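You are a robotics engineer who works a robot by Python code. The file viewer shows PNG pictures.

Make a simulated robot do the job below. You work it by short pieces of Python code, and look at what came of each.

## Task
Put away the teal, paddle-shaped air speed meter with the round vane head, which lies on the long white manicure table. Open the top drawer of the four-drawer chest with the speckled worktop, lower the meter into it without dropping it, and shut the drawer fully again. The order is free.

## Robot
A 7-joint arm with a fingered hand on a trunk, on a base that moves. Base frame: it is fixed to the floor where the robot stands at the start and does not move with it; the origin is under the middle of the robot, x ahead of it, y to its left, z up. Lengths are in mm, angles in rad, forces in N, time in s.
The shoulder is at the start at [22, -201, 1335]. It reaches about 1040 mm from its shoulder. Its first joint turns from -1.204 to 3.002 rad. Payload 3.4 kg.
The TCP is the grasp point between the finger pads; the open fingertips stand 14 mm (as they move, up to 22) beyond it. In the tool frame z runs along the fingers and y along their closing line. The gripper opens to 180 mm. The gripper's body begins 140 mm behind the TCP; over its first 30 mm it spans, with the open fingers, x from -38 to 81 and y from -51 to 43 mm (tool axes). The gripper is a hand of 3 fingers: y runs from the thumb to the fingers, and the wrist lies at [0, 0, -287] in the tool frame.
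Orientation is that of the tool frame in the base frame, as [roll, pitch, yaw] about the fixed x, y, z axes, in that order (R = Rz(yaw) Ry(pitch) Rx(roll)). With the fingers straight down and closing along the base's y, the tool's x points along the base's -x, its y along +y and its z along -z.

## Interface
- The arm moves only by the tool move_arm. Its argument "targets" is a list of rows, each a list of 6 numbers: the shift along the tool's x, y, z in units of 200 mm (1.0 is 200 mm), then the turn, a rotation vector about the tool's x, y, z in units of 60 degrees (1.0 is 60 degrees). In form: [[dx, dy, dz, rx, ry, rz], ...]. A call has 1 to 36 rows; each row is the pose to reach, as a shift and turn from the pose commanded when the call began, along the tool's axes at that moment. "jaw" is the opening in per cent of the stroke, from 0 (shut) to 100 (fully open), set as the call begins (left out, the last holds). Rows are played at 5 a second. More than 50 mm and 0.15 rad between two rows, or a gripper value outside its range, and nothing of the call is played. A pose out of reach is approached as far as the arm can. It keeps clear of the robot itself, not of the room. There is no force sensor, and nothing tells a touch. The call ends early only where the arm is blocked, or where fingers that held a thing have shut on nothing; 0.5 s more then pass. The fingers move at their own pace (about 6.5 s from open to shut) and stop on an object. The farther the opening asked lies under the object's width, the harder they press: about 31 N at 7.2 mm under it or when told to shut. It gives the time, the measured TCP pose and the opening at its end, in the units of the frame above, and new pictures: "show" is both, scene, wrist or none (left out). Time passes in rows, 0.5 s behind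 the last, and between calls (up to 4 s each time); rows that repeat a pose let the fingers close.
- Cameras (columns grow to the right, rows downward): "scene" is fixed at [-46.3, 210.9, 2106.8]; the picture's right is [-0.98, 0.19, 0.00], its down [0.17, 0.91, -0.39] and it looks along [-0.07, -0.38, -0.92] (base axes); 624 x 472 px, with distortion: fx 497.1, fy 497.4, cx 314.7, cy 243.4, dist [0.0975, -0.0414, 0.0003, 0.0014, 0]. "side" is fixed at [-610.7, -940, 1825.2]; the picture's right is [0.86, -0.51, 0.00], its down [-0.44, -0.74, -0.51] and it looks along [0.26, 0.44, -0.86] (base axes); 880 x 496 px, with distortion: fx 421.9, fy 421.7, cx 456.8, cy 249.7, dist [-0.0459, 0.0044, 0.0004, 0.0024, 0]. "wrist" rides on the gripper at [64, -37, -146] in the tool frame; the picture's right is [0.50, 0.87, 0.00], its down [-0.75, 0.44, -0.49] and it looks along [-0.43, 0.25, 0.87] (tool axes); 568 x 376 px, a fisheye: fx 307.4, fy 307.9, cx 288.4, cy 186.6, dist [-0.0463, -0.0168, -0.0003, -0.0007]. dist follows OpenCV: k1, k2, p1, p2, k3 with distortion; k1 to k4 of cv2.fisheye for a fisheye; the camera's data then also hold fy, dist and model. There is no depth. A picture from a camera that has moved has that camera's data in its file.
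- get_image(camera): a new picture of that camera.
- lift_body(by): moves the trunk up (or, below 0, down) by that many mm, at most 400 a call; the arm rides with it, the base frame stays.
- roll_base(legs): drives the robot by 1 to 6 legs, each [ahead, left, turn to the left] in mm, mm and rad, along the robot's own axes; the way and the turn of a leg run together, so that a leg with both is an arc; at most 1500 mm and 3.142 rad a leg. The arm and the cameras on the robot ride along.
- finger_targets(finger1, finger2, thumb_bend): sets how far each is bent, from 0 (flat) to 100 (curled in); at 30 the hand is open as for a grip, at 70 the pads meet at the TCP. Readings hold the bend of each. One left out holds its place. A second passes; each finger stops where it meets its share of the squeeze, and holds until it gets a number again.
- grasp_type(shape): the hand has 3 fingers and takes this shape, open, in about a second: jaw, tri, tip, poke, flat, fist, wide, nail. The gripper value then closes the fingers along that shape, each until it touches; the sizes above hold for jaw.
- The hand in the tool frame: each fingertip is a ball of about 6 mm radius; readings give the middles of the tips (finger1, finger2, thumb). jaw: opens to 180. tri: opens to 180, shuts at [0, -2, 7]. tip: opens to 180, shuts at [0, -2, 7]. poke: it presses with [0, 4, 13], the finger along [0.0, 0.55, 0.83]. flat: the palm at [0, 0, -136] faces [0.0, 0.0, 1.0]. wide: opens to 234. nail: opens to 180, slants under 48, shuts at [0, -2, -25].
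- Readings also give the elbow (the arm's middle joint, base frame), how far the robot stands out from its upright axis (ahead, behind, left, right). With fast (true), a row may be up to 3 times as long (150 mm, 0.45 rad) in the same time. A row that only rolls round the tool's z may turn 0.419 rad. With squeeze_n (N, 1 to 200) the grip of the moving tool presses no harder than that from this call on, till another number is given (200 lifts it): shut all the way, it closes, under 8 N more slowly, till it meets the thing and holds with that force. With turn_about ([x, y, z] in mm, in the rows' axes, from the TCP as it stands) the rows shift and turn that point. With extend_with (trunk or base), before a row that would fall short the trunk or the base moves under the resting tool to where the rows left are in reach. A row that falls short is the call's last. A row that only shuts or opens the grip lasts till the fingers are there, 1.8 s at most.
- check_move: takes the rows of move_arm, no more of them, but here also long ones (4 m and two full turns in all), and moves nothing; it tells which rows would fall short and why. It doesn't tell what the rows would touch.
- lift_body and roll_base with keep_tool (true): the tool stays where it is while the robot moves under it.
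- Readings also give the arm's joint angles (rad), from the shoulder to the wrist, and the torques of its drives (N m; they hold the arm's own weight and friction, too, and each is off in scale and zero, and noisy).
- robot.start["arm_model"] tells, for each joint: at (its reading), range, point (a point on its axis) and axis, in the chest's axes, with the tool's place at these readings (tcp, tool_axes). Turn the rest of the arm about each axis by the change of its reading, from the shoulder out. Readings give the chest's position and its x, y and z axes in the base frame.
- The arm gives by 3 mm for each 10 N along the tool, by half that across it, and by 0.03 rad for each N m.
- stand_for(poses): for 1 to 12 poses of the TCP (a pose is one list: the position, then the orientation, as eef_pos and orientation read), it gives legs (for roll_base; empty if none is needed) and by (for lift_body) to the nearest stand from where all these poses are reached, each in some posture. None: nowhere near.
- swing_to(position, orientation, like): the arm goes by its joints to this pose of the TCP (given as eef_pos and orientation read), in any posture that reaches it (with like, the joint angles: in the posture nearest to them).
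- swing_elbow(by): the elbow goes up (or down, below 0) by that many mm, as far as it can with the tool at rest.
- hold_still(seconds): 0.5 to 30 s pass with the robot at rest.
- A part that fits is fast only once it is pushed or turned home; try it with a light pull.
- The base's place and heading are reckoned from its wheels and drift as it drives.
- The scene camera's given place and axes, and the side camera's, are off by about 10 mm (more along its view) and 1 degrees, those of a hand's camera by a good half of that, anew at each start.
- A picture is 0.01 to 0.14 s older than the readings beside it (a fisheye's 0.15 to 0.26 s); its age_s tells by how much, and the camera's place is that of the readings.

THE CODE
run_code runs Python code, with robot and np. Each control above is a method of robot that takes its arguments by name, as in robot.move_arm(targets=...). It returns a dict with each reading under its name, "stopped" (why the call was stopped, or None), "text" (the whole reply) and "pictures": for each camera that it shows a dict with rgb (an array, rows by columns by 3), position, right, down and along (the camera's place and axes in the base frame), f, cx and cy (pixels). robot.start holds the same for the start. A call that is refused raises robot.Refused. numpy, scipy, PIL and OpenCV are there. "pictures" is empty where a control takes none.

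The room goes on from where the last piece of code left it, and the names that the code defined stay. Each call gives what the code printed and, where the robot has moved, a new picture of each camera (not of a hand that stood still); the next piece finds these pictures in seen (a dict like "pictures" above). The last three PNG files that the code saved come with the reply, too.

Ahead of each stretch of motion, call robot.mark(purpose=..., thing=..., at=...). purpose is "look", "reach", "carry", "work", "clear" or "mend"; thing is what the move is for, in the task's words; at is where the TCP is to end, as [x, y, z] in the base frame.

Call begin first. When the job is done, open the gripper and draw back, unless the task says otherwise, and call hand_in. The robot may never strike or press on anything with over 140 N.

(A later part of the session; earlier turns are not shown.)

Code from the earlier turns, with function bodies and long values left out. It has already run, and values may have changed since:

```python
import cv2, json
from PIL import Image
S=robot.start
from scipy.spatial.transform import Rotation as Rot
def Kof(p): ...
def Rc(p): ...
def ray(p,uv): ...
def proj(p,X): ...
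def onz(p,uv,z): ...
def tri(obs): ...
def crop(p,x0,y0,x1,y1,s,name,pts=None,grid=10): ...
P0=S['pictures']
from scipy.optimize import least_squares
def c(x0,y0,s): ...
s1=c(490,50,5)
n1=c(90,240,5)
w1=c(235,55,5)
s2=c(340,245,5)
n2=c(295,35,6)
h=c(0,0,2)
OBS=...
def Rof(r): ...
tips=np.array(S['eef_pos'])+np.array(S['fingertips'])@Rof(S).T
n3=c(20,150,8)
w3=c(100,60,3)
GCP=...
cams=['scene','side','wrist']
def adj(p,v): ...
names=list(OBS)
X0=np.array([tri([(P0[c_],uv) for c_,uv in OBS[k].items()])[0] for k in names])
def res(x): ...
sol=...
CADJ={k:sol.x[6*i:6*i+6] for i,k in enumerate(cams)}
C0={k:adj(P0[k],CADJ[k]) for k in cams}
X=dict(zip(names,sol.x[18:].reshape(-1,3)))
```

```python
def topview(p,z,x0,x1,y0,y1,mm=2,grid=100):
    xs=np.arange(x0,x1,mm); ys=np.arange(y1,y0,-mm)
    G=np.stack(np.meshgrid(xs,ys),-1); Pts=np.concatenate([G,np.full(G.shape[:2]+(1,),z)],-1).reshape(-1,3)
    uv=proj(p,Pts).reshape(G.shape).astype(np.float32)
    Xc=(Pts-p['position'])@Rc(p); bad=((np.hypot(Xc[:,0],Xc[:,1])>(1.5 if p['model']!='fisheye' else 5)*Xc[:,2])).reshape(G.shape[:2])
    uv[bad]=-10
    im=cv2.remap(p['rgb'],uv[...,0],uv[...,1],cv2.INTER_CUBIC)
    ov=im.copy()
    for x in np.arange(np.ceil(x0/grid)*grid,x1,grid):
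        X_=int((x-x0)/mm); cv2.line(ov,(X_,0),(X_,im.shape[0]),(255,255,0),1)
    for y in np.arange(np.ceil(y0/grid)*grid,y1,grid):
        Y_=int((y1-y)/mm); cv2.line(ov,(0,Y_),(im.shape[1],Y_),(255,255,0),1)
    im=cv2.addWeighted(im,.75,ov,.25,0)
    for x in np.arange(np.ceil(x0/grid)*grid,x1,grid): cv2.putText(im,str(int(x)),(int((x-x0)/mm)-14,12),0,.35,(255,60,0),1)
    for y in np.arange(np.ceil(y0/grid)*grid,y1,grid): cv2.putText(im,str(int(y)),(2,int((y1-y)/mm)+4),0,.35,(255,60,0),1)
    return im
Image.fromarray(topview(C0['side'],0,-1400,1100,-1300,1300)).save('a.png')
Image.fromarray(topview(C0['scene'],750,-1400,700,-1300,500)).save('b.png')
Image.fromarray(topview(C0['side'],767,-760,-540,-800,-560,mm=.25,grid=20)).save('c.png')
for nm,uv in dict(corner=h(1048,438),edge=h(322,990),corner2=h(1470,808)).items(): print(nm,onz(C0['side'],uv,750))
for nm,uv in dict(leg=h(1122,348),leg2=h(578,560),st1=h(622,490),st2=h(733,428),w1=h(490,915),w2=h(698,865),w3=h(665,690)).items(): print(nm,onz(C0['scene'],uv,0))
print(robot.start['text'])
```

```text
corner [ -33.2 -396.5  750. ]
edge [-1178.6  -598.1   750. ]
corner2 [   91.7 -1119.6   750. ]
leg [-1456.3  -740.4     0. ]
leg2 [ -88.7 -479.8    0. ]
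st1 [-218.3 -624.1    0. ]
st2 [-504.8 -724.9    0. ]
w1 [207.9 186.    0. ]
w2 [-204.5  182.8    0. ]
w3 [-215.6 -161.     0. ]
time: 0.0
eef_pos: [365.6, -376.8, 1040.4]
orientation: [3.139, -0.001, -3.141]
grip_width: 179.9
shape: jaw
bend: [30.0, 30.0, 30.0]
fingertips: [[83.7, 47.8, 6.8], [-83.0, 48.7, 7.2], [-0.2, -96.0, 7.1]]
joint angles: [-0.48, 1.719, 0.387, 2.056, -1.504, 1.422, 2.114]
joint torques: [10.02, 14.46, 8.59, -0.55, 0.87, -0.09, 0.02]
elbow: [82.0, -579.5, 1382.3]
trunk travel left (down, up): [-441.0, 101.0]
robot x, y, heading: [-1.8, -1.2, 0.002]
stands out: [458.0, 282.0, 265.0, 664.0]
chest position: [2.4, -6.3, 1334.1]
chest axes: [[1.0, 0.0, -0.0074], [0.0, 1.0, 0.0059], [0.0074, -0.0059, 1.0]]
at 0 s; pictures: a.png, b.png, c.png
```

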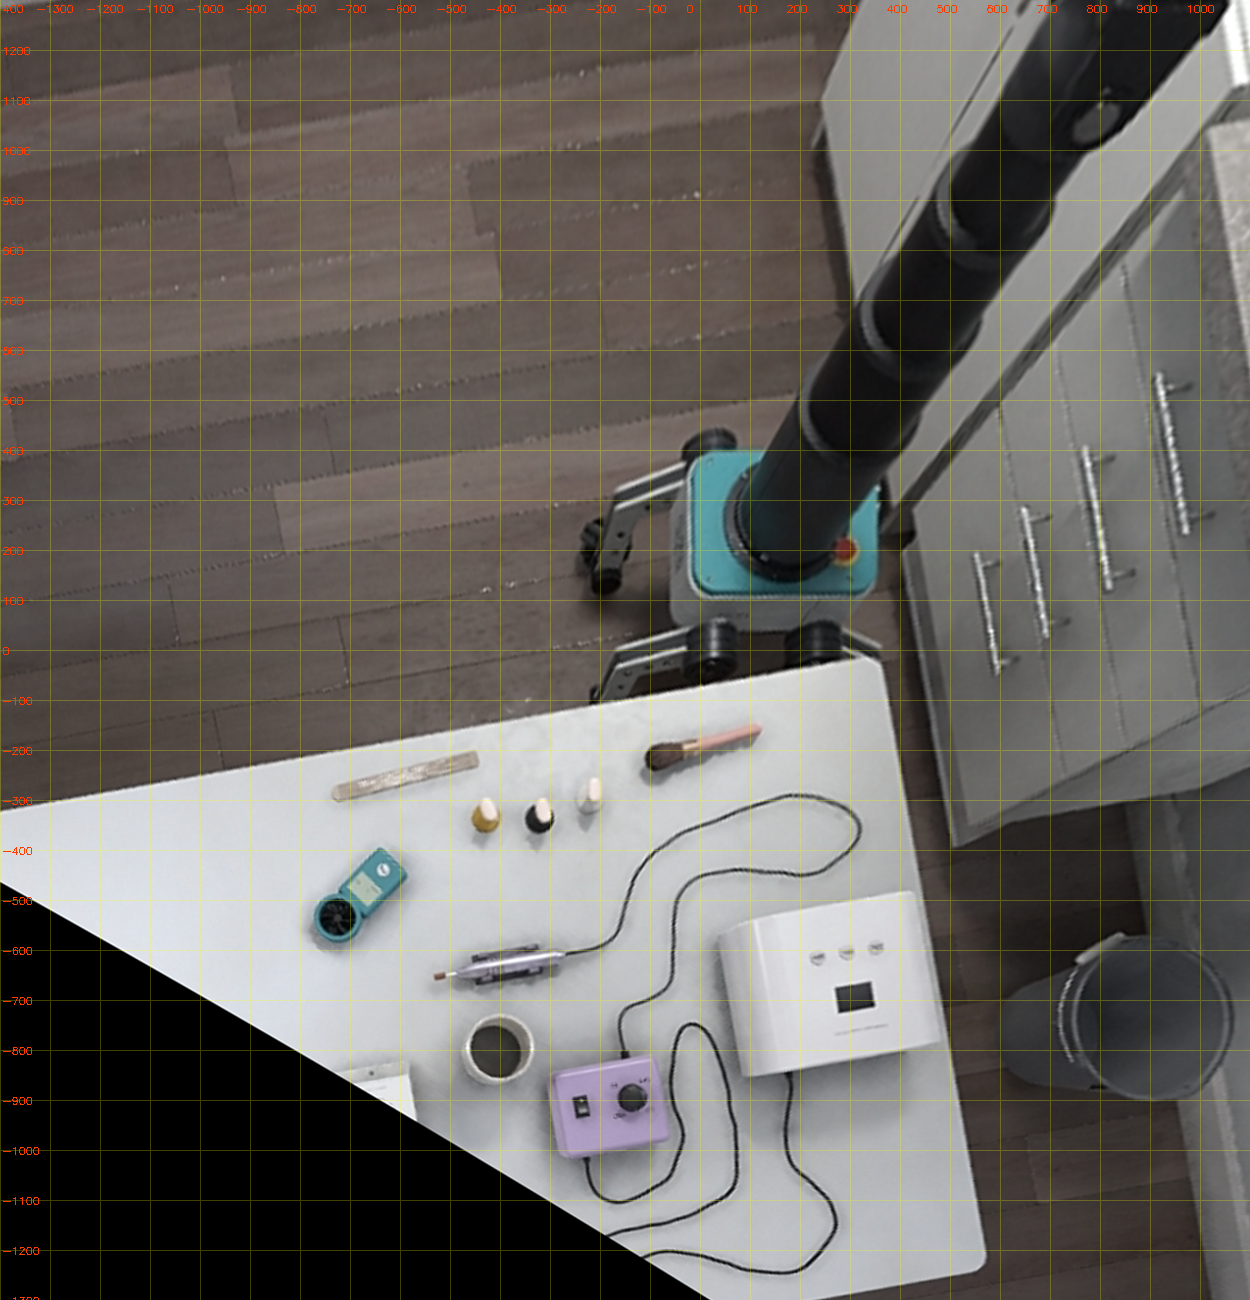

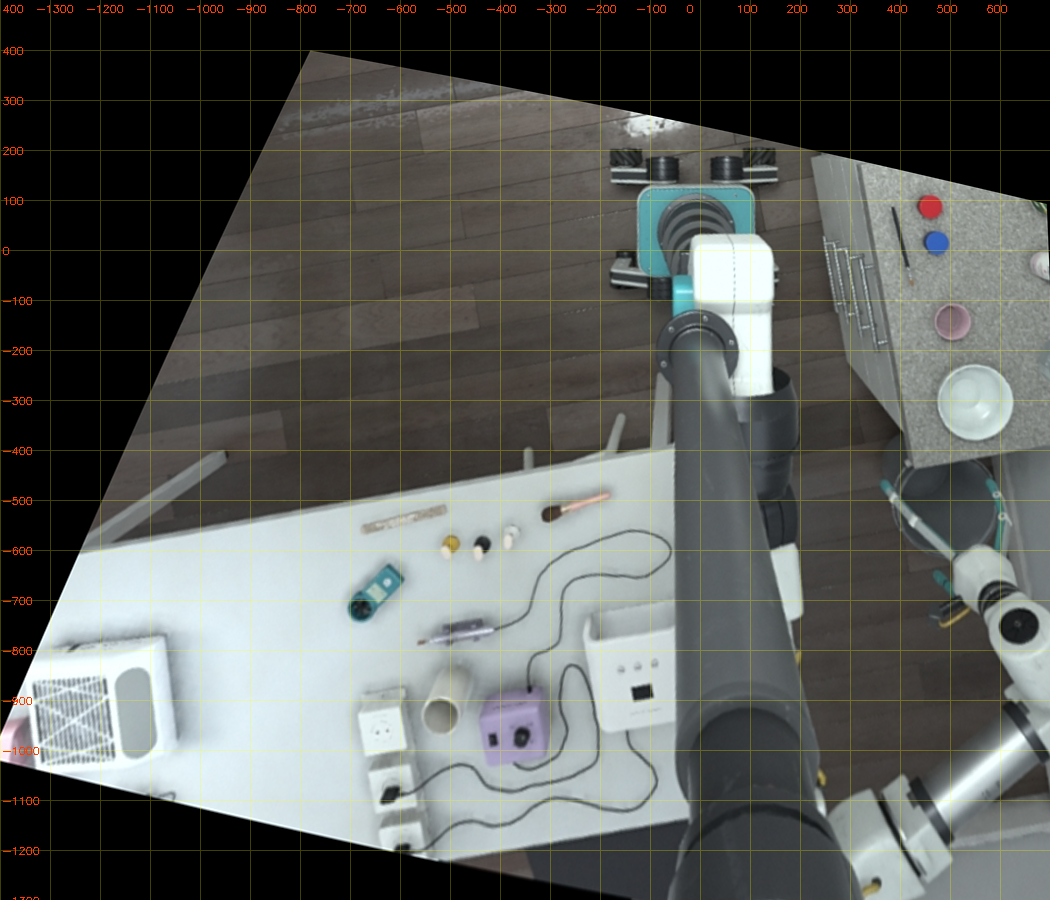

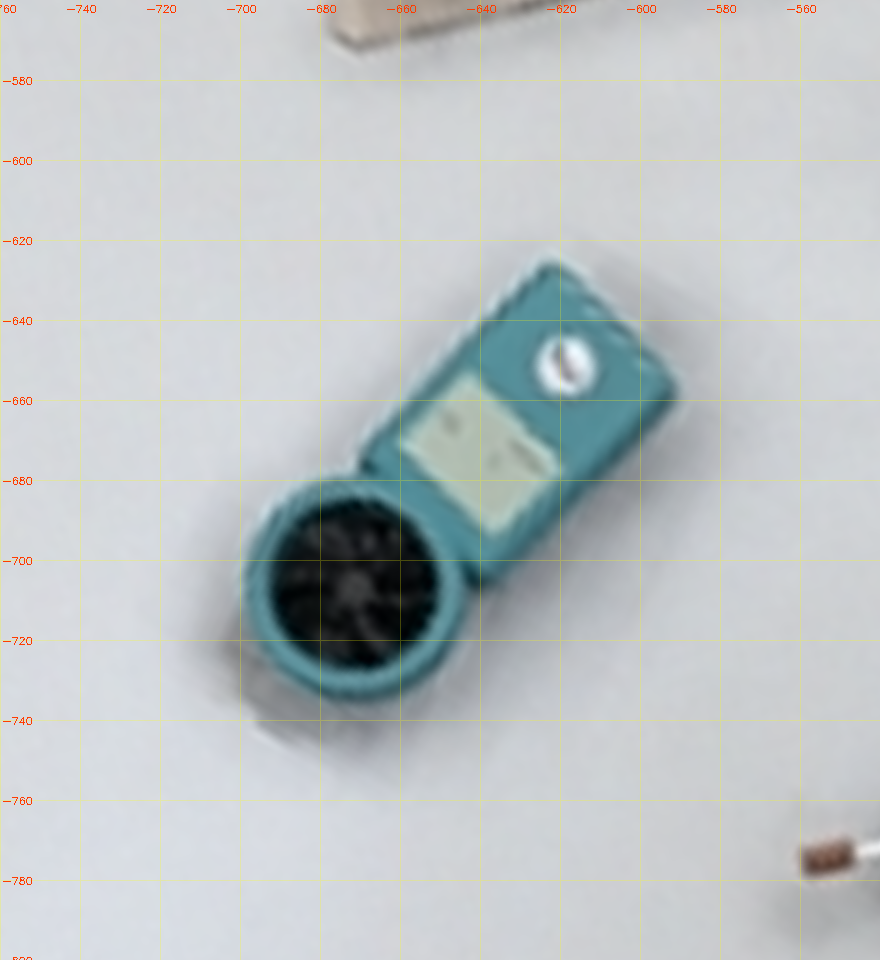

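```python
from scipy.spatial.transform import Slerp
ez=np.array([0,0,1.])
a=np.radians(10.1); N=np.array([np.cos(a),np.sin(a),0]); U=np.cross(ez,N)
H=(X['h1-']+X['h1+'])/2
def Rz(t): return Rot.from_euler('z',t).as_matrix()
def Rdown(yh):
    y=np.array([np.cos(yh),np.sin(yh),0]); z=-ez; return np.stack([np.cross(y,z),y,z],1)
def Rhandle(al,N=N):
    z=N*np.cos(al)-ez*np.sin(al); y=-(N*np.sin(al)+ez*np.cos(al)); return np.stack([np.cross(y,z),y,z],1)
def rows(p0,R0,poses):
    return [list(R0.T@(p-p0)/200)+list(Rot.from_matrix(R0.T@R).as_rotvec()/np.radians(60)) for p,R in poses]
M=np.array([-637,-671,759.])
al=np.radians(30); Rh=Rhandle(al); PL=H+N*(215-H@N); PL[2]=665
seq=[(H-Rh[:,2]*100,Rh),(H,Rh),(H-240*N,Rh),(H-240*N-Rh[:,2]*50,Rh),(H-290*N+ez*200,Rdown(np.radians(170))),(M+ez*130,Rdown(np.radians(135.8))),(M,Rdown(np.radians(135.8))),(M+ez*130,Rdown(np.radians(135.8))),(PL+ez*230,Rdown(np.radians(190))),(PL,Rdown(np.radians(190)))]
p0=np.array(S['eef_pos']);R0=Rof(S)
for st in [(-250,30,-45),(-280,0,-50),(-300,0,-60),(-300,0,-35)]:
    T=Rz(np.radians(st[2])); o=np.array([st[0],st[1],0])
    ps=[(T.T@(p-o),T.T@R) for p,R in seq]
    try:
        r=robot.check_move(targets=rows(p0,R0,ps)); print(st,r['text'])
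    except robot.Refused as e: print(st,e)
    print([ (p-287*R[:,2]).round().tolist() for p,R in ps])
print(robot.stand_for(poses=[list(p)+list(Rot.from_matrix(R).as_euler('xyz')) for p,R in seq])['text'])
```

```text
(-250, 30, -45) would fall short: row 1, 2, 3, 4, 5, 6, 9, 10 (row 1: joint 1, 2 at its end (1 is at the shoulder); short by 433.0 mm and 1.623 rad; another posture of the arm reaches the last pose; with extend_with the robot looks for a place from which the rows are in reach)
fingertips at the last pose, as now bent (base frame): [[509.0, 143.0, 658.0], [373.0, 238.0, 658.0], [523.0, 308.0, 658.0]]
[[339.0, 43.0, 893.0], [389.0, 114.0, 843.0], [251.0, -83.0, 843.0], [227.0, -118.0, 868.0], [365.0, 80.0, 1186.0], [222.0, -769.0, 1176.0], [222.0, -769.0, 1046.0], [222.0, -769.0, 1176.0], [469.0, 229.0, 1182.0], [469.0, 229.0, 952.0]]
(-280, 0, -50) would fall short: row 1, 2, 3, 4, 5, 6, 9, 10 (row 1: joint 1, 2 at its end (1 is at the shoulder); short by 499.0 mm and 1.745 rad; the last pose is in reach with the trunk moved by -150.0 mm; with extend_with the robot looks for a place from which the rows are in reach)
fingertips at the last pose, as now bent (base frame): [[491.0, 229.0, 658.0], [347.0, 312.0, 658.0], [491.0, 395.0, 657.0]]
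[[330.0, 115.0, 893.0], [374.0, 190.0, 843.0], [254.0, -18.0, 843.0], [232.0, -56.0, 868.0], [353.0, 154.0, 1186.0], [285.0, -705.0, 1176.0], [285.0, -705.0, 1046.0], [285.0, -705.0, 1176.0], [443.0, 311.0, 1182.0], [443.0, 311.0, 952.0]]
(-300, 0, -60) would fall short: row 1, 2, 3, 4, 5, 6, 7, 8, 9, 10 (row 1: joint 1, 2 at its end (1 is at the shoulder); short by 571.0 mm and 1.902 rad; no clear posture reaches the last pose from here; it does with the base 71.0 mm ahead and 71.0 to the left and the trunk moved by -150.0; with extend_with the robot looks for a place from which the rows are in reach)
fingertips at the last pose, as now bent (base frame): [[454.0, 328.0, 658.0], [298.0, 385.0, 657.0], [425.0, 492.0, 657.0]]
[[315.0, 188.0, 893.0], [345.0, 269.0, 843.0], [263.0, 44.0, 843.0], [248.0, 3.0, 868.0], [331.0, 230.0, 1186.0], [413.0, -627.0, 1176.0], [413.0, -627.0, 1046.0], [413.0, -627.0, 1176.0], [392.0, 401.0, 1182.0], [392.0, 401.0, 952.0]]
(-300, 0, -35) would fall short: row 1, 2, 3, 4, 5, 6, 9, 10 (row 1: joint 1, 2 at its end (1 is at the shoulder); short by 419.0 mm and 1.518 rad; another posture of the arm reaches the last pose; with extend_with the robot looks for a place from which the rows are in reach)
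fingertips at the last pose, as now bent (base frame): [[549.0, 105.0, 658.0], [432.0, 223.0, 658.0], [593.0, 266.0, 658.0]]
[[365.0, 37.0, 893.0], [426.0, 98.0, 843.0], [257.0, -72.0, 843.0], [226.0, -102.0, 868.0], [397.0, 69.0, 1186.0], [109.0, -743.0, 1176.0], [109.0, -743.0, 1046.0], [109.0, -743.0, 1176.0], [525.0, 197.0, 1182.0], [525.0, 197.0, 952.0]]
legs: [[-225.0, -75.0, 0.0]]
by: -100.0
at 0 s; pictures: scene, wrist, side
```

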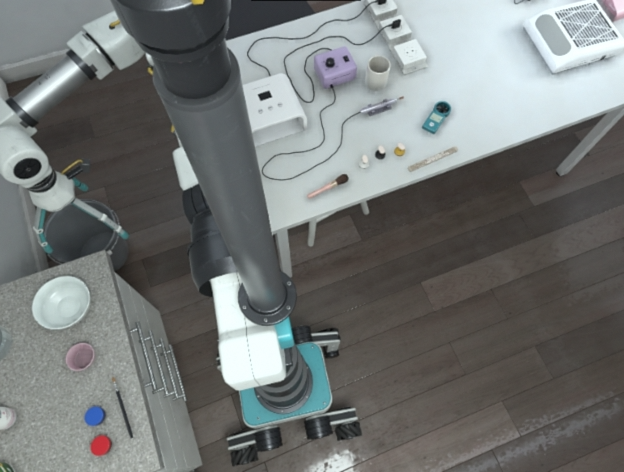

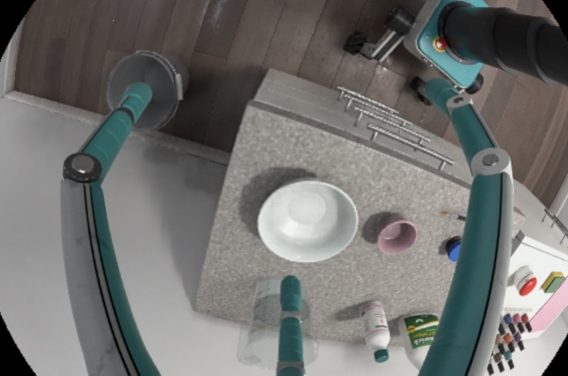

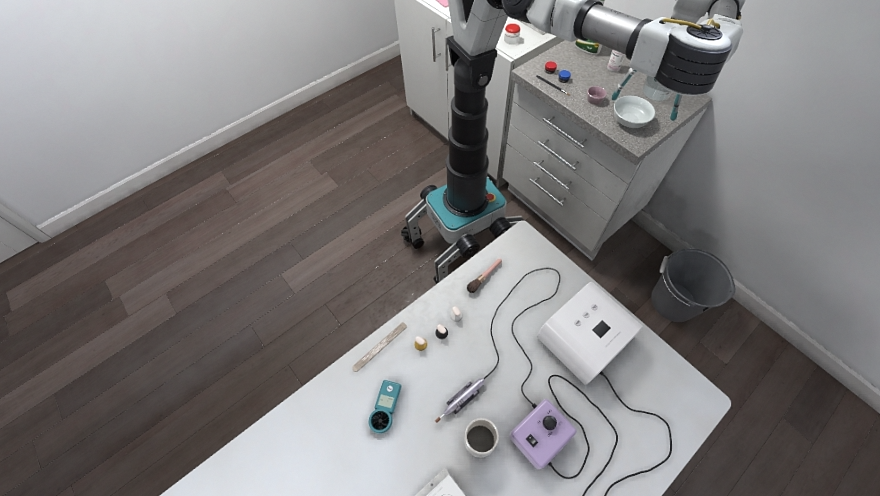

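```python
AM=S['arm_model']; q_at=np.array(AM['at']); QR=np.array(AM['range']); AP=np.array(AM['point']); AX=np.array(AM['axis']); AX/=np.linalg.norm(AX,axis=1)[:,None]
TA=np.array(AM['tool_axes']).T
def rodr(k,t):
    K=np.array([[0,-k[2],k[1]],[k[2],0,-k[0]],[-k[1],k[0],0]]); return np.eye(3)+np.sin(t)*K+(1-np.cos(t))*K@K
def fk(q):
    R=np.eye(3);t=np.zeros(3);pts=[];ax=[]
    for i in range(7):
        pts.append(R@AP[i]+t); ax.append(R@AX[i])
        Ri=rodr(AX[i],q[i]-q_at[i]); t=t+R@(AP[i]-Ri@AP[i]); R=R@Ri
    return R@np.array(AM['tcp'])+t,R@TA,np.array(pts),np.array(ax)
def ik(p,R,q,qref=None,it=60,g=0.1):
    q=np.array(q,float)
    for k in range(it):
        pp,RR,pts,ax=fk(q)
        e=np.r_[(p-pp)/300,Rot.from_matrix(R@RR.T).as_rotvec()]
        J=np.r_[np.cross(ax,pp-pts).T/300,ax.T]
        Ji=J.T@np.linalg.inv(J@J.T+1e-3*np.eye(6)); d=Ji@e
        if qref is not None and k<it-8: d+=(np.eye(7)-Ji@J)@(qref-q)*g
        elif np.linalg.norm(e)<1e-4: break
        d*=min(1,.3/max(1e-9,np.abs(d).max())); q=np.clip(q+d,QR[:,0],QR[:,1])
    return q,np.linalg.norm(e)
def interp(a,b,n):
    sl=Slerp([0,1],Rot.from_matrix([a[1],b[1]])); return [(a[0]+(b[0]-a[0])*t,sl(t).as_matrix()) for t in np.linspace(0,1,n+1)[1:]]
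def sim(st,dz,seq,qref):
    T=Rz(np.radians(st[2])); o=np.array([st[0],st[1],1334+dz])
    ps=[(T.T@(p-o),T.T@R) for p,R in seq]
    q,e=ik(*ps[0],qref,qref); out=[]
    for i in range(len(ps)):
        if i:
            for pr in interp(ps[i-1],ps[i],12): q,e=ik(*pr,q)
        out.append(q)
        print(i,q.round(2).tolist(),round(e,3),'elbow',T@fk(q)[2][3]+o,'wrist(robot)',fk(q)[2][5])
    return out
qref=np.array([0.3,0.9,0.4,1.5,-1.3,0.6,0.5])
for st,dz in [((-300,20,-30),-100),((-350,0,-20),-100),((-300,20,-30),0)]:
    print(st,dz); sim(st,dz,seq,qref)
```

```text
(-300, 20, -30) -100
0 [0.2, 0.23, -0.61, 1.67, -2.72, 0.66, -0.13] 0.0 elbow [-328.1 -268.7  870.1] wrist(robot) [ 377.   -12.5 -340.9]
1 [0.39, 0.08, -0.69, 1.24, -2.66, 0.46, -0.2] 0.0 elbow [-240.9 -251.1  888.6] wrist(robot) [ 443.2   43.3 -390.9]
2 [-0.1, 0.5, -0.57, 1.88, -2.66, 0.46, -0.13] 0.0 elbow [-474.7 -301.6  890.4] wrist(robot) [ 259.7 -111.3 -390.9]
3 [-0.21, 0.59, -0.51, 2.02, -2.66, 0.48, -0.11] 0.0 elbow [-517.4 -311.6  909.6] wrist(robot) [ 226.5 -139.2 -365.9]
4 [0.99, 0.36, -0.99, 1.86, -2.04, 2.01, 0.88] 0.0 elbow [-160.4 -412.7 1049.5] wrist(robot) [411.7  16.7 -47.3]
5 [0.82, 2.18, -1.73, 1.39, -0.89, 0.95, -0.81] 0.0 elbow [-674.2 -370.4 1367.3] wrist(robot) [  53.7 -767.   -57.8]
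6 [0.97, 1.98, -2.07, 1.28, -0.81, 0.73, -0.87] 0.0 elbow [-661.2 -415.  1296. ] wrist(robot) [  53.7 -767.  -187.8]
7 [0.82, 2.18, -1.73, 1.39, -0.89, 0.95, -0.81] 0.0 elbow [-674.5 -370.2 1366.8] wrist(robot) [  53.7 -767.   -57.8]
8 [1.16, 0.0, -1.0, 1.16, -2.2, 1.86, 0.24] 0.0 elbow [ -57.1 -314.9 1097.8] wrist(robot) [550.3 133.5 -51.8]
9 [0.92, -0.06, -1.1, 0.83, -2.36, 1.45, 0.08] 0.0 elbow [ -84.1 -270.6 1016.9] wrist(robot) [ 550.3  133.5 -281.8]
(-350, 0, -20) -100
0 [0.21, 0.21, -0.49, 1.63, -2.81, 0.67, -0.04] 0.0 elbow [-322.9 -288.7  870.9] wrist(robot) [ 409.2  -41.9 -340.9]
1 [0.42, 0.09, -0.57, 1.18, -2.76, 0.45, -0.1] 0.0 elbow [-236.  -267.4  894.9] wrist(robot) [ 484.2    1.6 -390.9]
2 [-0.15, 0.42, -0.44, 1.87, -2.8, 0.5, -0.03] 0.0 elbow [-471.4 -319.3  879.9] wrist(robot) [ 276.5 -118.8 -390.9]
3 [-0.26, 0.49, -0.38, 2.02, -2.79, 0.53, -0.01] 0.0 elbow [-514.1 -329.4  895.4] wrist(robot) [ 239.1 -140.5 -365.9]
4 [0.98, 0.42, -0.92, 1.8, -2.06, 2.01, 0.91] 0.0 elbow [-152.8 -419.9 1050.2] wrist(robot) [448.5 -19.1 -47.3]
5 [0.91, 2.38, -1.89, 1.54, -0.92, 0.89, -0.74] 0.0 elbow [-694.2 -386.5 1385.9] wrist(robot) [ -40.1 -728.8  -57.8]
6 [1.11, 2.18, -2.21, 1.42, -0.93, 0.69, -0.75] 0.0 elbow [-688.6 -432.7 1308.4] wrist(robot) [ -40.1 -728.8 -187.8]
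7 [0.91, 2.38, -1.89, 1.54, -0.92, 0.89, -0.74] 0.0 elbow [-694.2 -386.5 1385.8] wrist(robot) [ -40.1 -728.8  -57.8]
8 [-1.15, 2.57, 1.0, 1.29, -1.13, 1.13, 0.4] 0.914 elbow [-166.8 -470.4 1358.6] wrist(robot) [ 609.9 -161.1   66.1]
9 [-1.15, 2.57, 0.72, 1.31, -1.15, 0.7, 0.45] 1.453 elbow [-168.6 -474.9 1351.3] wrist(robot) [ 607.7 -208.8  -29.1]
(-300, 20, -30) 0
0 [0.19, 0.19, -0.64, 1.35, -2.57, 0.37, -0.35] 0.0 elbow [-324.4 -251.4  965.8] wrist(robot) [ 377.   -12.5 -440.9]
1 [0.54, 0.06, -1.04, 0.78, -2.29, 0.05, -0.3] 0.0 elbow [-194.8 -259.7 1013.7] wrist(robot) [ 443.2   43.3 -490.9]
2 [-0.05, 0.46, -0.7, 1.51, -2.41, 0.15, -0.42] 0.0 elbow [-450.5 -292.7  981.2] wrist(robot) [ 259.7 -111.3 -490.9]
3 [-0.17, 0.53, -0.62, 1.67, -2.42, 0.19, -0.42] 0.0 elbow [-498.6 -296.2  995.5] wrist(robot) [ 226.5 -139.2 -465.9]
4 [0.68, 0.3, -0.83, 1.82, -2.38, 2.01, 0.65] 0.0 elbow [-209.9 -362.4 1057.6] wrist(robot) [ 411.7   16.7 -147.3]
5 [0.68, 2.01, -1.91, 1.35, -0.61, 0.68, -0.97] 0.0 elbow [-642.3 -422.4 1435.6] wrist(robot) [  53.7 -767.  -157.8]
6 [0.91, 1.73, -2.37, 1.18, -0.25, 0.5, -1.21] 0.0 elbow [-610.8 -466.5 1342.9] wrist(robot) [  53.7 -767.  -287.8]
7 [0.69, 2.01, -1.91, 1.35, -0.63, 0.69, -0.96] 0.0 elbow [-643.7 -421.4 1434.6] wrist(robot) [  53.7 -767.  -157.8]
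8 [-1.15, 2.57, 0.94, 1.44, -1.25, 0.94, 0.48] 1.194 elbow [-201.6 -475.8 1457.1] wrist(robot) [ 574.2 -137.9   19.6]
9 [-1.15, 2.57, 0.74, 1.43, -1.47, 0.6, 0.69] 1.836 elbow [-203.6 -478.9 1451.8] wrist(robot) [ 572.4 -187.1  -59.1]
at 0 s; pictures: none, as the robot has not moved
```

```python
for st,dz in [((-400,0,0),-100),((-400,100,0),-100),((-380,50,10),-50),((-350,50,-20),-50),((-350,150,0),0)]:
    T=Rz(np.radians(st[2])); o=np.array([st[0],st[1],dz])
    ps=[(T.T@(p-o),T.T@R) for p,R in seq[:5]+seq[8:]]
    try:
        r=robot.check_move(targets=rows(p0,R0,ps)); print(st,dz,r['text'].split('\n')[0], [k for k in r])
    except robot.Refused as e: print(st,e)
qref=np.array([0.6,0.7,-1.0,1.5,-1.7,0.8,0.5])
for st,dz in [((-300,-20,-50),-130),((-330,-40,-45),-130)]:
    print(st,dz); sim(st,dz,seq,qref)
```

```text
(-400, 0, 0) -100 would fall short: row 1, 2, 3, 4, 5, 6, 7 (row 1: joint 1, 2 at its end (1 is at the shoulder); short by 168.0 mm and 0.768 rad; another posture of the arm reaches the last pose; with extend_with the robot looks for a place from which the rows are in reach) ['stopped', 'text', 'would fall short', 'fingertips at the last pose, as now bent (base frame)', 'pictures']
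(-400, 100, 0) -100 would fall short: row 1, 2, 3, 4, 5, 6, 7 (row 1: joint 1, 2 at its end (1 is at the shoulder); short by 114.0 mm and 0.576 rad; another posture of the arm reaches the last pose; with extend_with the robot looks for a place from which the rows are in reach) ['stopped', 'text', 'would fall short', 'fingertips at the last pose, as now bent (base frame)', 'pictures']
(-380, 50, 10) -50 would fall short: row 1, 2, 3, 4, 5, 7 (row 1: joint 1, 2 at its end (1 is at the shoulder); short by 124.0 mm and 0.646 rad; another posture of the arm reaches the last pose; with extend_with the robot looks for a place from which the rows are in reach) ['stopped', 'text', 'would fall short', 'fingertips at the last pose, as now bent (base frame)', 'pictures']
(-350, 50, -20) -50 would fall short: row 1, 2, 3, 4, 5, 6, 7 (row 1: joint 1, 2 at its end (1 is at the shoulder); short by 286.0 mm and 1.152 rad; another posture of the arm reaches the last pose; with extend_with the robot looks for a place from which the rows are in reach) ['stopped', 'text', 'would fall short', 'fingertips at the last pose, as now bent (base frame)', 'pictures']
(-350, 150, 0) 0 would fall short: row 1, 2, 3, 4, 5, 6, 7 (row 1: joint 1, 2 at its end (1 is at the shoulder); short by 161.0 mm and 0.785 rad; another posture of the arm reaches the last pose; with extend_with the robot looks for a place from which the rows are in reach) ['stopped', 'text', 'would fall short', 'fingertips at the last pose, as now bent (base frame)', 'pictures']
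(-300, -20, -50) -130
0 [0.59, 0.11, -1.19, 1.58, -2.77, 0.66, 0.25] 0.0 elbow [-303.3 -338.6  891.5] wrist(robot) [ 327.9  142.9 -310.9]
1 [0.68, -0.12, -1.26, 1.1, -2.69, 0.42, 0.19] 0.0 elbow [-220.9 -297.3  917.2] wrist(robot) [ 371.   218.  -360.9]
2 [0.38, 0.46, -1.18, 1.88, -2.84, 0.56, 0.25] 0.0 elbow [-454.9 -361.2  877.9] wrist(robot) [ 251.4   10.  -360.9]
3 [0.34, 0.57, -1.15, 2.03, -2.83, 0.6, 0.27] 0.0 elbow [-496.3 -373.5  891. ] wrist(robot) [ 229.8  -27.6 -335.9]
4 [1.12, -0.05, -1.15, 1.67, -2.03, 2.01, 0.81] 0.0 elbow [-176.3 -396.6 1049.3] wrist(robot) [350.5 182.3 -17.3]
5 [0.64, 1.92, -1.11, 1.47, -1.22, 1.18, -0.55] 0.0 elbow [-753.3 -357.1 1300.6] wrist(robot) [ 282.2 -676.6  -27.8]
6 [0.59, 1.75, -1.29, 1.38, -1.22, 0.94, -0.57] 0.0 elbow [-739.8 -393.4 1246. ] wrist(robot) [ 282.2 -676.6 -157.8]
7 [0.64, 1.92, -1.11, 1.47, -1.22, 1.18, -0.55] 0.0 elbow [-753.5 -357.  1300.2] wrist(robot) [ 282.2 -676.6  -27.8]
8 [1.35, -0.4, -1.25, 0.84, -2.0, 1.73, 0.16] 0.088 elbow [ -84.  -301.1 1139.2] wrist(robot) [458.  324.6 -25.6]
9 [1.03, -0.4, -1.39, 0.51, -2.18, 1.37, -0.01] 0.31 elbow [-109.3 -270.2 1033.9] wrist(robot) [ 483.2  282.2 -276.8]
(-330, -40, -45) -130
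0 [0.59, 0.08, -1.16, 1.53, -2.84, 0.68, 0.32] 0.0 elbow [-296.2 -353.   893.5] wrist(robot) [ 346.2  149.2 -310.9]
1 [0.7, -0.15, -1.22, 1.03, -2.76, 0.42, 0.26] 0.0 elbow [-215.8 -305.8  924.9] wrist(robot) [ 395.7  220.2 -360.9]
2 [0.26, 0.38, -1.03, 1.85, -2.86, 0.6, 0.16] 0.0 elbow [-461.  -351.8  855.5] wrist(robot) [ 258.4   23.4 -360.9]
3 [0.21, 0.48, -1.0, 2.01, -2.86, 0.65, 0.18] 0.0 elbow [-501.7 -364.2  864.8] wrist(robot) [ 233.6  -12.1 -335.9]
4 [1.12, -0.06, -1.12, 1.61, -2.06, 2.01, 0.83] 0.0 elbow [-171.7 -402.  1050.1] wrist(robot) [372.1 186.4 -17.3]
5 [0.67, 2.06, -1.26, 1.61, -1.16, 1.08, -0.5] 0.0 elbow [-766.2 -377.2 1333.1] wrist(robot) [ 229.2 -663.3  -27.8]
6 [0.64, 1.87, -1.45, 1.52, -1.19, 0.84, -0.5] 0.0 elbow [-753.2 -423.  1275.6] wrist(robot) [ 229.2 -663.3 -157.8]
7 [0.68, 2.06, -1.26, 1.61, -1.16, 1.08, -0.5] 0.0 elbow [-766.5 -377.1 1332.7] wrist(robot) [ 229.2 -663.3  -27.8]
8 [1.38, -0.4, -1.25, 0.7, -1.99, 1.69, 0.14] 0.134 elbow [ -88.7 -302.6 1151.4] wrist(robot) [500.8 310.7 -26.4]
9 [1.05, -0.4, -1.3, 0.34, -2.23, 1.33, -0.05] 0.454 elbow [-114.5 -277.2 1043.8] wrist(robot) [ 532.8  245.1 -283.4]
at 0 s; pictures: scene, wrist, side
```

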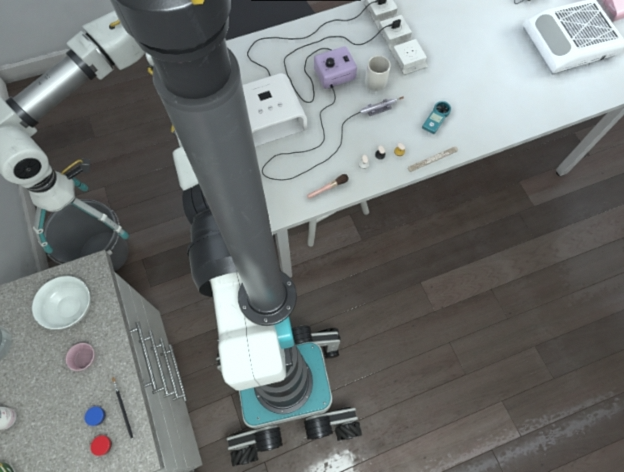

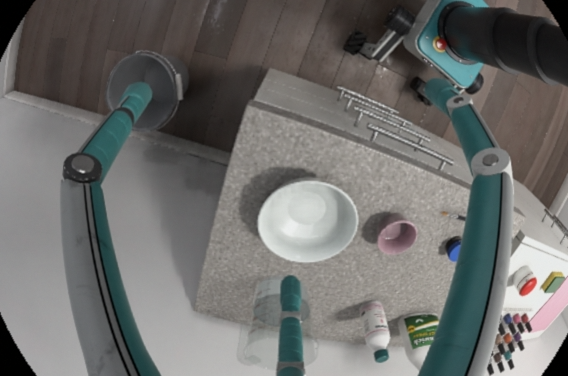

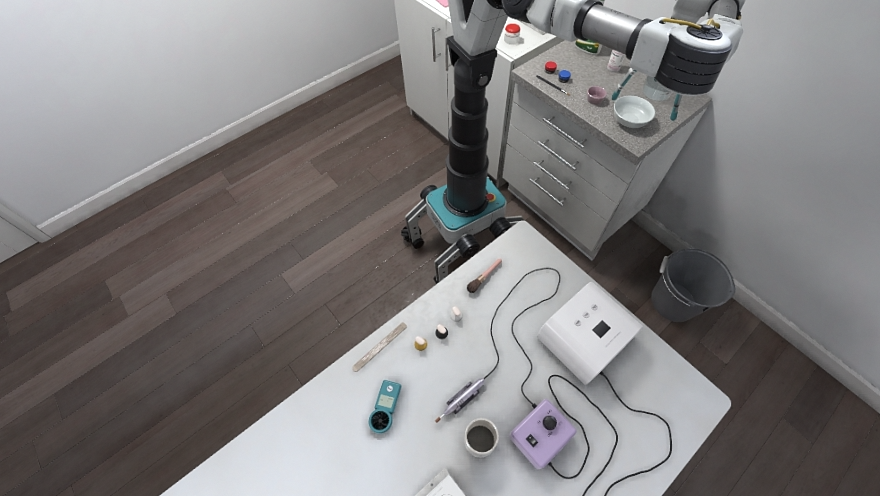

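```python
def bez(P,t):
    P=[np.array(p,float) for p in P]
    while len(P)>1: P=[a*(1-t)+b*t for a,b in zip(P[:-1],P[1:])]
    return P[0]
def curve(P,Ra,Rb,n,ease=True):
    sl=Slerp([0,1],Rot.from_matrix([Ra,Rb])); ts=np.linspace(0,1,n+1)[1:]
    if ease: ts=.5*ts+.5*(3*ts**2-2*ts**3)
    return [(bez(P,t),sl(min(1,t)).as_matrix()) for t in ts]
al=np.radians(35); Rh=Rhandle(al)
for o in (np.array([-340,-40,0.]),np.array([-340,30,0.])):
  Hr=H-o; pre=Hr-Rh[:,2]*110
  for ctrl in ([0,0,-100],[0,0,-200],[-40,0,-220],[-80,0,-250]):
    ps=curve([p0,p0+ctrl,pre],R0,Rh,20)+[(Hr,Rh),(Hr-240*N,Rh)]
    r=robot.check_move(targets=rows(p0,R0,ps)); print(o,ctrl,r['text'].split('\n')[0])
o=np.array([-340,-40,0.]); Hr=H-o; pre=Hr-Rh[:,2]*160
for qr in ([0.3,0.7,-0.8,1.5,-2,0.6,0],[0.5,1.0,-1.2,1.5,-1.7,0.6,0]):
    q,e=ik(pre-[0,0,1334],Rh,qr,np.array(qr)); print(q.round(2).tolist(),e)
    for t in np.linspace(0,1,6):
        pp,RR,pts,_=fk(q_at+(q-q_at)*t); print(pp+o+[0,0,1334],pts[3]+o+[0,0,1334])
```

```text
[-340.  -40.    0.] [0, 0, -100] would fall short: row 12, 13, 14, 15, 16, 17, 18, 19, 20, 21, 22 (row 12: joint 1, 2 at its end (1 is at the shoulder); short by 5.0 mm and 0.017 rad; another posture of the arm reaches the last pose; with extend_with the robot looks for a place from which the rows are in reach)
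[-340.  -40.    0.] [0, 0, -200] would fall short: row 11, 12, 13, 14, 15, 16, 17, 18, 19, 20, 21, 22 (row 11: joint 1, 2 at its end (1 is at the shoulder); short by 18.0 mm and 0.07 rad; another posture of the arm reaches the last pose; with extend_with the robot looks for a place from which the rows are in reach)
[-340.  -40.    0.] [-40, 0, -220] would fall short: row 11, 12, 13, 14, 15, 16, 17, 18, 19, 20, 21, 22 (row 11: joint 1, 2, 7 at its end (1 is at the shoulder); short by 30.0 mm and 0.122 rad; another posture of the arm reaches the last pose; with extend_with the robot looks for a place from which the rows are in reach)
[-340.  -40.    0.] [-80, 0, -250] would fall short: row 10, 11, 12, 13, 14, 15, 16, 17, 18, 19, 20, 21, 22 (row 10: joint 1, 7 at its end (1 is at the shoulder); short by 17.0 mm and 0.07 rad; another posture of the arm reaches the last pose; with extend_with the robot looks for a place from which the rows are in reach)
[-340.   30.    0.] [0, 0, -100] would fall short: row 13, 14, 15, 16, 17, 18, 19, 20, 21, 22 (row 13: joint 1, 2, 5 at its end (1 is at the shoulder); short by 22.0 mm and 0.087 rad; another posture of the arm reaches the last pose; with extend_with the robot looks for a place from which the rows are in reach)
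[-340.   30.    0.] [0, 0, -200] would fall short: row 11, 12, 13, 14, 15, 16, 17, 18, 19, 20, 21, 22 (row 11: joint 1, 2 at its end (1 is at the shoulder); short by 9.0 mm and 0.035 rad; another posture of the arm reaches the last pose; with extend_with the robot looks for a place from which the rows are in reach)
[-340.   30.    0.] [-40, 0, -220] would fall short: row 11, 12, 13, 14, 15, 16, 17, 18, 19, 20, 21, 22 (row 11: joint 1, 2, 7 at its end (1 is at the shoulder); short by 19.0 mm and 0.087 rad; another posture of the arm reaches the last pose; with extend_with the robot looks for a place from which the rows are in reach)
[-340.   30.    0.] [-80, 0, -250] would fall short: row 10, 11, 12, 13, 14, 15, 16, 17, 18, 19, 20, 21, 22 (row 10: joint 1, 7 at its end (1 is at the shoulder); short by 10.0 mm and 0.035 rad; another posture of the arm reaches the last pose; with extend_with the robot looks for a place from which the rows are in reach)
[-0.17, 0.16, -0.09, 1.84, -2.86, 0.69, -0.07] 0.0953668783411936
[  21.9 -404.1 1047.8] [-264.  -611.6 1385.6]
[  64.2 -427.2  971.1] [-315.8 -614.6 1276.4]
[  98.8 -416.6  892.1] [-352.2 -578.9 1166.4]
[ 133.  -362.2  824.1] [-370.2 -507.9 1068.7]
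[ 172.9 -263.5  786.1] [-370.2 -408.9  995.2]
[ 219.  -130.6  797.9] [-355.7 -292.   955.5]
[-0.15, 0.23, -0.16, 1.85, -2.86, 0.7, 0.06] 0.14766832207698796
[  21.9 -404.1 1047.8] [-264.  -611.6 1385.6]
[  61.9 -428.3  970.4] [-313.2 -615.3 1281.4]
[  95.1 -417.   891. ] [-347.  -583.6 1175.6]
[ 129.4 -360.7  823.3] [-363.  -519.3 1079.7]
[ 169.9 -259.4  786.4] [-361.6 -428.4 1004.9]
[ 215.7 -123.   800.1] [-346.3 -319.4  960.1]
at 0 s; pictures: scene, wrist, side
```

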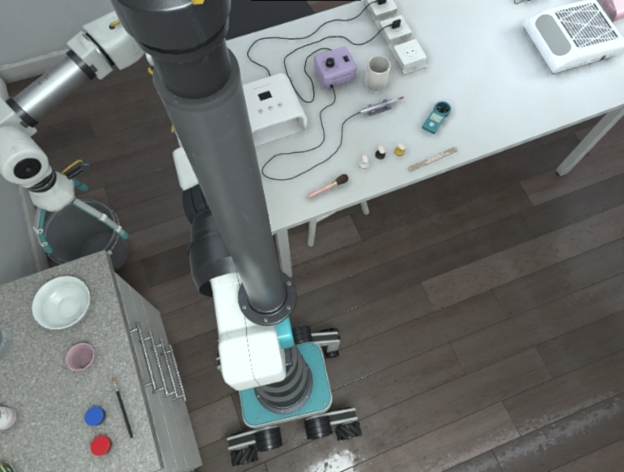

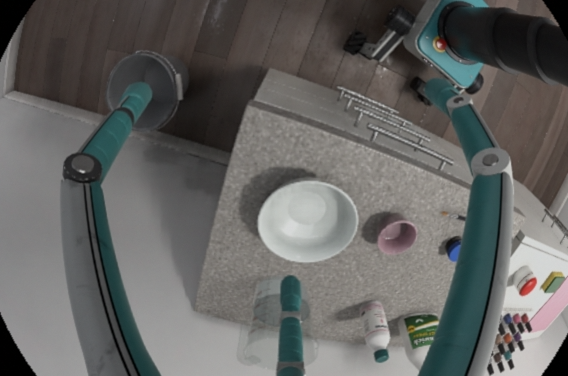

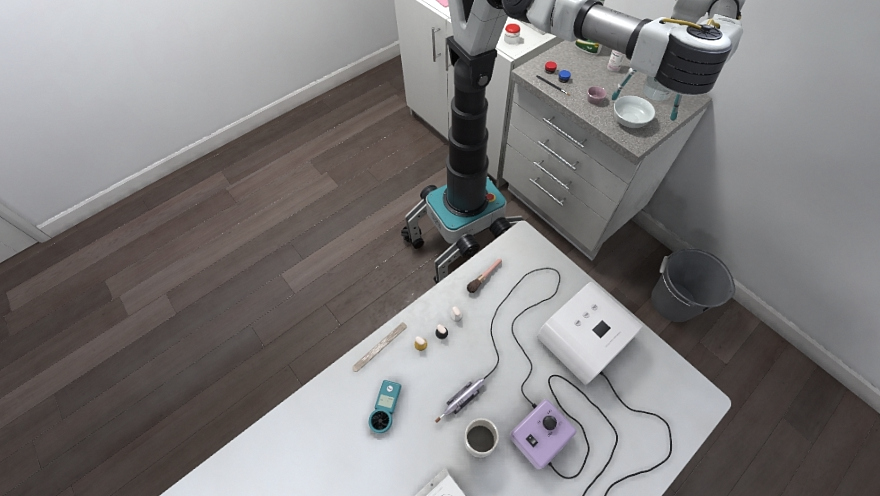

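```python
def ik3(p,R,q,j,val):
    def f(x):
        pp,RR,_,_=fk(x); return np.r_[(p-pp)/300,Rot.from_matrix(R@RR.T).as_rotvec(),x[j]-val]
    s=least_squares(f,np.array(q,float)); return s.x,np.linalg.norm(s.fun)
for o,ad in ((np.array([-340,-40,1334.]),35),(np.array([-360,20,1334.]),30),(np.array([-360,20,1334.]),45)):
  Rh=Rhandle(np.radians(ad)); print('=====',o,ad)
  for nm,(p,R) in dict(pre=(H-Rh[:,2]*160,Rh),H=(H,Rh),open=(H-240*N,Rh),above=(PL+ez*260,Rdown(np.radians(190))),place=(PL,Rdown(np.radians(190)))).items():
    print(nm); q=[0.3,0.7,-1.0,1.5,-2,0.6,0]
    for j3 in (-0.5,-0.9,-1.3,-1.7):
        q,e=ik3(p-o,R,q,2,j3); print('  ',q.round(2).tolist(),round(e,3),fk(q)[2][3]+o)
```

```text
===== [-340.  -40. 1334.] 35
pre
   [0.02, 0.53, -0.5, 1.88, -3.15, 0.76, 0.61] 0.0 [-285.3 -417.5  998.4]
   [0.3, 0.72, -0.9, 1.9, -3.25, 0.85, 1.04] 0.0 [-212.6 -471.  1051.9]
   [0.61, 0.79, -1.3, 1.91, -3.29, 0.93, 1.35] 0.0 [-148.2 -487.4 1102.8]
   [0.92, 0.77, -1.7, 1.91, -3.3, 1.0, 1.63] 0.0 [ -87.2 -480.  1154. ]
H
   [0.31, 0.27, -0.5, 1.19, -3.08, 0.43, 0.4] 0.0 [-181.5 -323.   987.4]
   [0.49, 0.41, -0.9, 1.23, -3.23, 0.51, 0.93] 0.0 [-134.2 -366.4 1025.8]
   [0.7, 0.47, -1.3, 1.24, -3.29, 0.58, 1.34] 0.0 [ -84.8 -382.  1069.9]
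   [0.92, 0.45, -1.7, 1.24, -3.31, 0.66, 1.71] 0.0 [ -36.9 -373.  1116.1]
open
   [-0.24, 0.55, -0.5, 1.86, -3.45, 0.56, 0.83] 0.0 [-373.9 -422.6 1003.2]
   [0.02, 0.73, -0.9, 1.89, -3.62, 0.74, 1.27] 0.0 [-296.4 -473.3 1034.4]
   [0.31, 0.8, -1.3, 1.9, -3.66, 0.9, 1.54] 0.0 [-224.4 -490.3 1064.7]
   [0.62, 0.79, -1.7, 1.9, -3.65, 1.04, 1.78] 0.0 [-154.4 -484.6 1095.4]
above
   [0.79, 0.29, -0.5, 1.4, -2.53, 1.98, 0.28] 0.0 [ -37.1 -330.9 1094.2]
   [0.99, 0.46, -0.9, 1.35, -2.17, 1.78, 0.47] 0.0 [ -13.9 -382.1 1156.9]
   [1.21, 0.54, -1.3, 1.32, -1.88, 1.57, 0.56] 0.0 [   4.9 -405.2 1223.4]
   [1.45, 0.55, -1.7, 1.31, -1.62, 1.35, 0.6] 0.0 [  19.9 -406.6 1290.3]
place
   [0.62, 0.16, -0.5, 0.87, -2.72, 1.4, 0.09] 0.0 [ -75.5 -281.2 1042.4]
   [0.76, 0.26, -0.9, 0.81, -2.39, 1.28, 0.22] 0.0 [ -47.8 -309.5 1074.8]
   [0.9, 0.31, -1.3, 0.77, -2.06, 1.15, 0.31] 0.0 [ -21.5 -320.9 1109.7]
   [1.05, 0.3, -1.7, 0.75, -1.73, 1.01, 0.35] 0.0 [   2.  -319.3 1144.2]
===== [-360.   20. 1334.] 30
pre
   [0.01, 0.65, -0.5, 1.8, -3.19, 0.55, 0.74] 0.0 [-310.8 -397.2 1022.7]
   [0.27, 0.82, -0.9, 1.84, -3.39, 0.67, 1.21] 0.0 [-248.5 -439.5 1072.3]
   [0.56, 0.89, -1.3, 1.86, -3.48, 0.78, 1.51] 0.0 [-192.3 -452.8 1115.5]
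   [0.86, 0.87, -1.7, 1.86, -3.51, 0.89, 1.77] 0.0 [-137.5 -447.5 1156.9]
H
   [0.33, 0.34, -0.5, 1.07, -2.95, 0.22, 0.32] 0.0 [-195.8 -290.5  998.2]
   [0.49, 0.48, -0.9, 1.16, -3.37, 0.35, 1.09] 0.0 [-156.8 -328.6 1034.7]
   [0.69, 0.53, -1.3, 1.19, -3.52, 0.47, 1.56] 0.0 [-114.2 -342.1 1073.8]
   [0.89, 0.51, -1.7, 1.2, -3.55, 0.59, 1.91] 0.0 [ -70.5 -334.6 1113.7]
open
   [-0.23, 0.65, -0.5, 1.81, -3.61, 0.42, 1.08] 0.0 [-384.7 -396.9 1023.9]
   [0.01, 0.82, -0.9, 1.84, -3.8, 0.63, 1.5] 0.0 [-318.  -438.3 1056. ]
   [0.3, 0.88, -1.3, 1.84, -3.85, 0.8, 1.74] 0.0 [-255.1 -452.8 1084.1]
   [0.59, 0.87, -1.7, 1.84, -3.83, 0.96, 1.93] 0.0 [-193.3 -449.1 1110.3]
above
   [0.82, 0.39, -0.5, 1.33, -2.47, 1.93, 0.2] 0.0 [ -57.9 -306.9 1111.1]
   [1.01, 0.54, -0.9, 1.28, -2.13, 1.74, 0.35] 0.0 [ -41.9 -351.4 1170.7]
   [1.22, 0.62, -1.3, 1.26, -1.85, 1.54, 0.43] 0.0 [ -27.5 -371.5 1231.8]
   [1.45, 0.63, -1.7, 1.25, -1.6, 1.35, 0.46] 0.0 [ -14.5 -372.9 1292.4]
place
   [0.67, 0.23, -0.5, 0.77, -2.65, 1.35, -0.01] 0.0 [ -83.5 -246.7 1058.5]
   [0.79, 0.31, -0.9, 0.72, -2.31, 1.24, 0.1] 0.0 [ -61.8 -269.5 1088.1]
   [0.92, 0.35, -1.3, 0.68, -1.98, 1.12, 0.16] 0.0 [ -40.9 -278.6 1118.3]
   [1.05, 0.35, -1.7, 0.67, -1.64, 1.0, 0.19] 0.0 [ -21.6 -277.7 1147.4]
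===== [-360.   20. 1334.] 45
pre
   [0.21, 0.65, -0.5, 1.79, -2.78, 0.92, 0.45] 0.0 [-247.1 -394.7 1034. ]
   [0.48, 0.82, -0.9, 1.8, -2.79, 0.87, 0.8] 0.0 [-193.5 -439.  1098.4]
   [0.79, 0.89, -1.3, 1.8, -2.81, 0.83, 1.08] 0.0 [-146.2 -452.5 1155. ]
   [1.1, 0.87, -1.7, 1.81, -2.85, 0.81, 1.36] 0.0 [-100.5 -446.7 1209.5]
H
   [0.42, 0.34, -0.5, 1.09, -2.74, 0.57, 0.13] 0.0 [-166.  -289.4 1012.3]
   [0.59, 0.47, -0.9, 1.08, -2.72, 0.52, 0.51] 0.0 [-127.6 -327.9 1054.3]
   [0.8, 0.53, -1.3, 1.09, -2.74, 0.49, 0.87] 0.0 [ -86.8 -342.  1100.2]
   [1.01, 0.51, -1.7, 1.1, -2.79, 0.46, 1.27] 0.0 [ -46.3 -334.3 1146.8]
open
   [-0.12, 0.7, -0.5, 1.82, -3.03, 0.66, 0.63] 0.0 [-348.9 -411.  1031.6]
   [0.15, 0.86, -0.9, 1.85, -3.17, 0.72, 1.05] 0.0 [-280.9 -451.2 1074.8]
   [0.45, 0.92, -1.3, 1.86, -3.26, 0.78, 1.36] 0.0 [-221.5 -463.1 1111.1]
   [0.76, 0.91, -1.7, 1.87, -3.31, 0.85, 1.63] 0.0 [-163.9 -457.8 1145.1]
above
   [0.82, 0.39, -0.5, 1.33, -2.47, 1.93, 0.2] 0.0 [ -57.9 -306.9 1111.1]
   [1.01, 0.54, -0.9, 1.28, -2.13, 1.74, 0.35] 0.0 [ -41.9 -351.4 1170.7]
   [1.22, 0.62, -1.3, 1.26, -1.85, 1.54, 0.43] 0.0 [ -27.5 -371.5 1231.8]
   [1.45, 0.63, -1.7, 1.25, -1.6, 1.35, 0.46] 0.0 [ -14.5 -372.9 1292.4]
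place
   [0.67, 0.23, -0.5, 0.77, -2.65, 1.35, -0.01] 0.0 [ -83.5 -246.7 1058.5]
   [0.79, 0.31, -0.9, 0.72, -2.31, 1.24, 0.1] 0.0 [ -61.8 -269.5 1088.1]
   [0.92, 0.35, -1.3, 0.68, -1.98, 1.12, 0.16] 0.0 [ -40.9 -278.6 1118.3]
   [1.05, 0.35, -1.7, 0.67, -1.64, 1.0, 0.19] 0.0 [ -21.6 -277.7 1147.4]
at 0 s; pictures: none, as the robot has not moved
```

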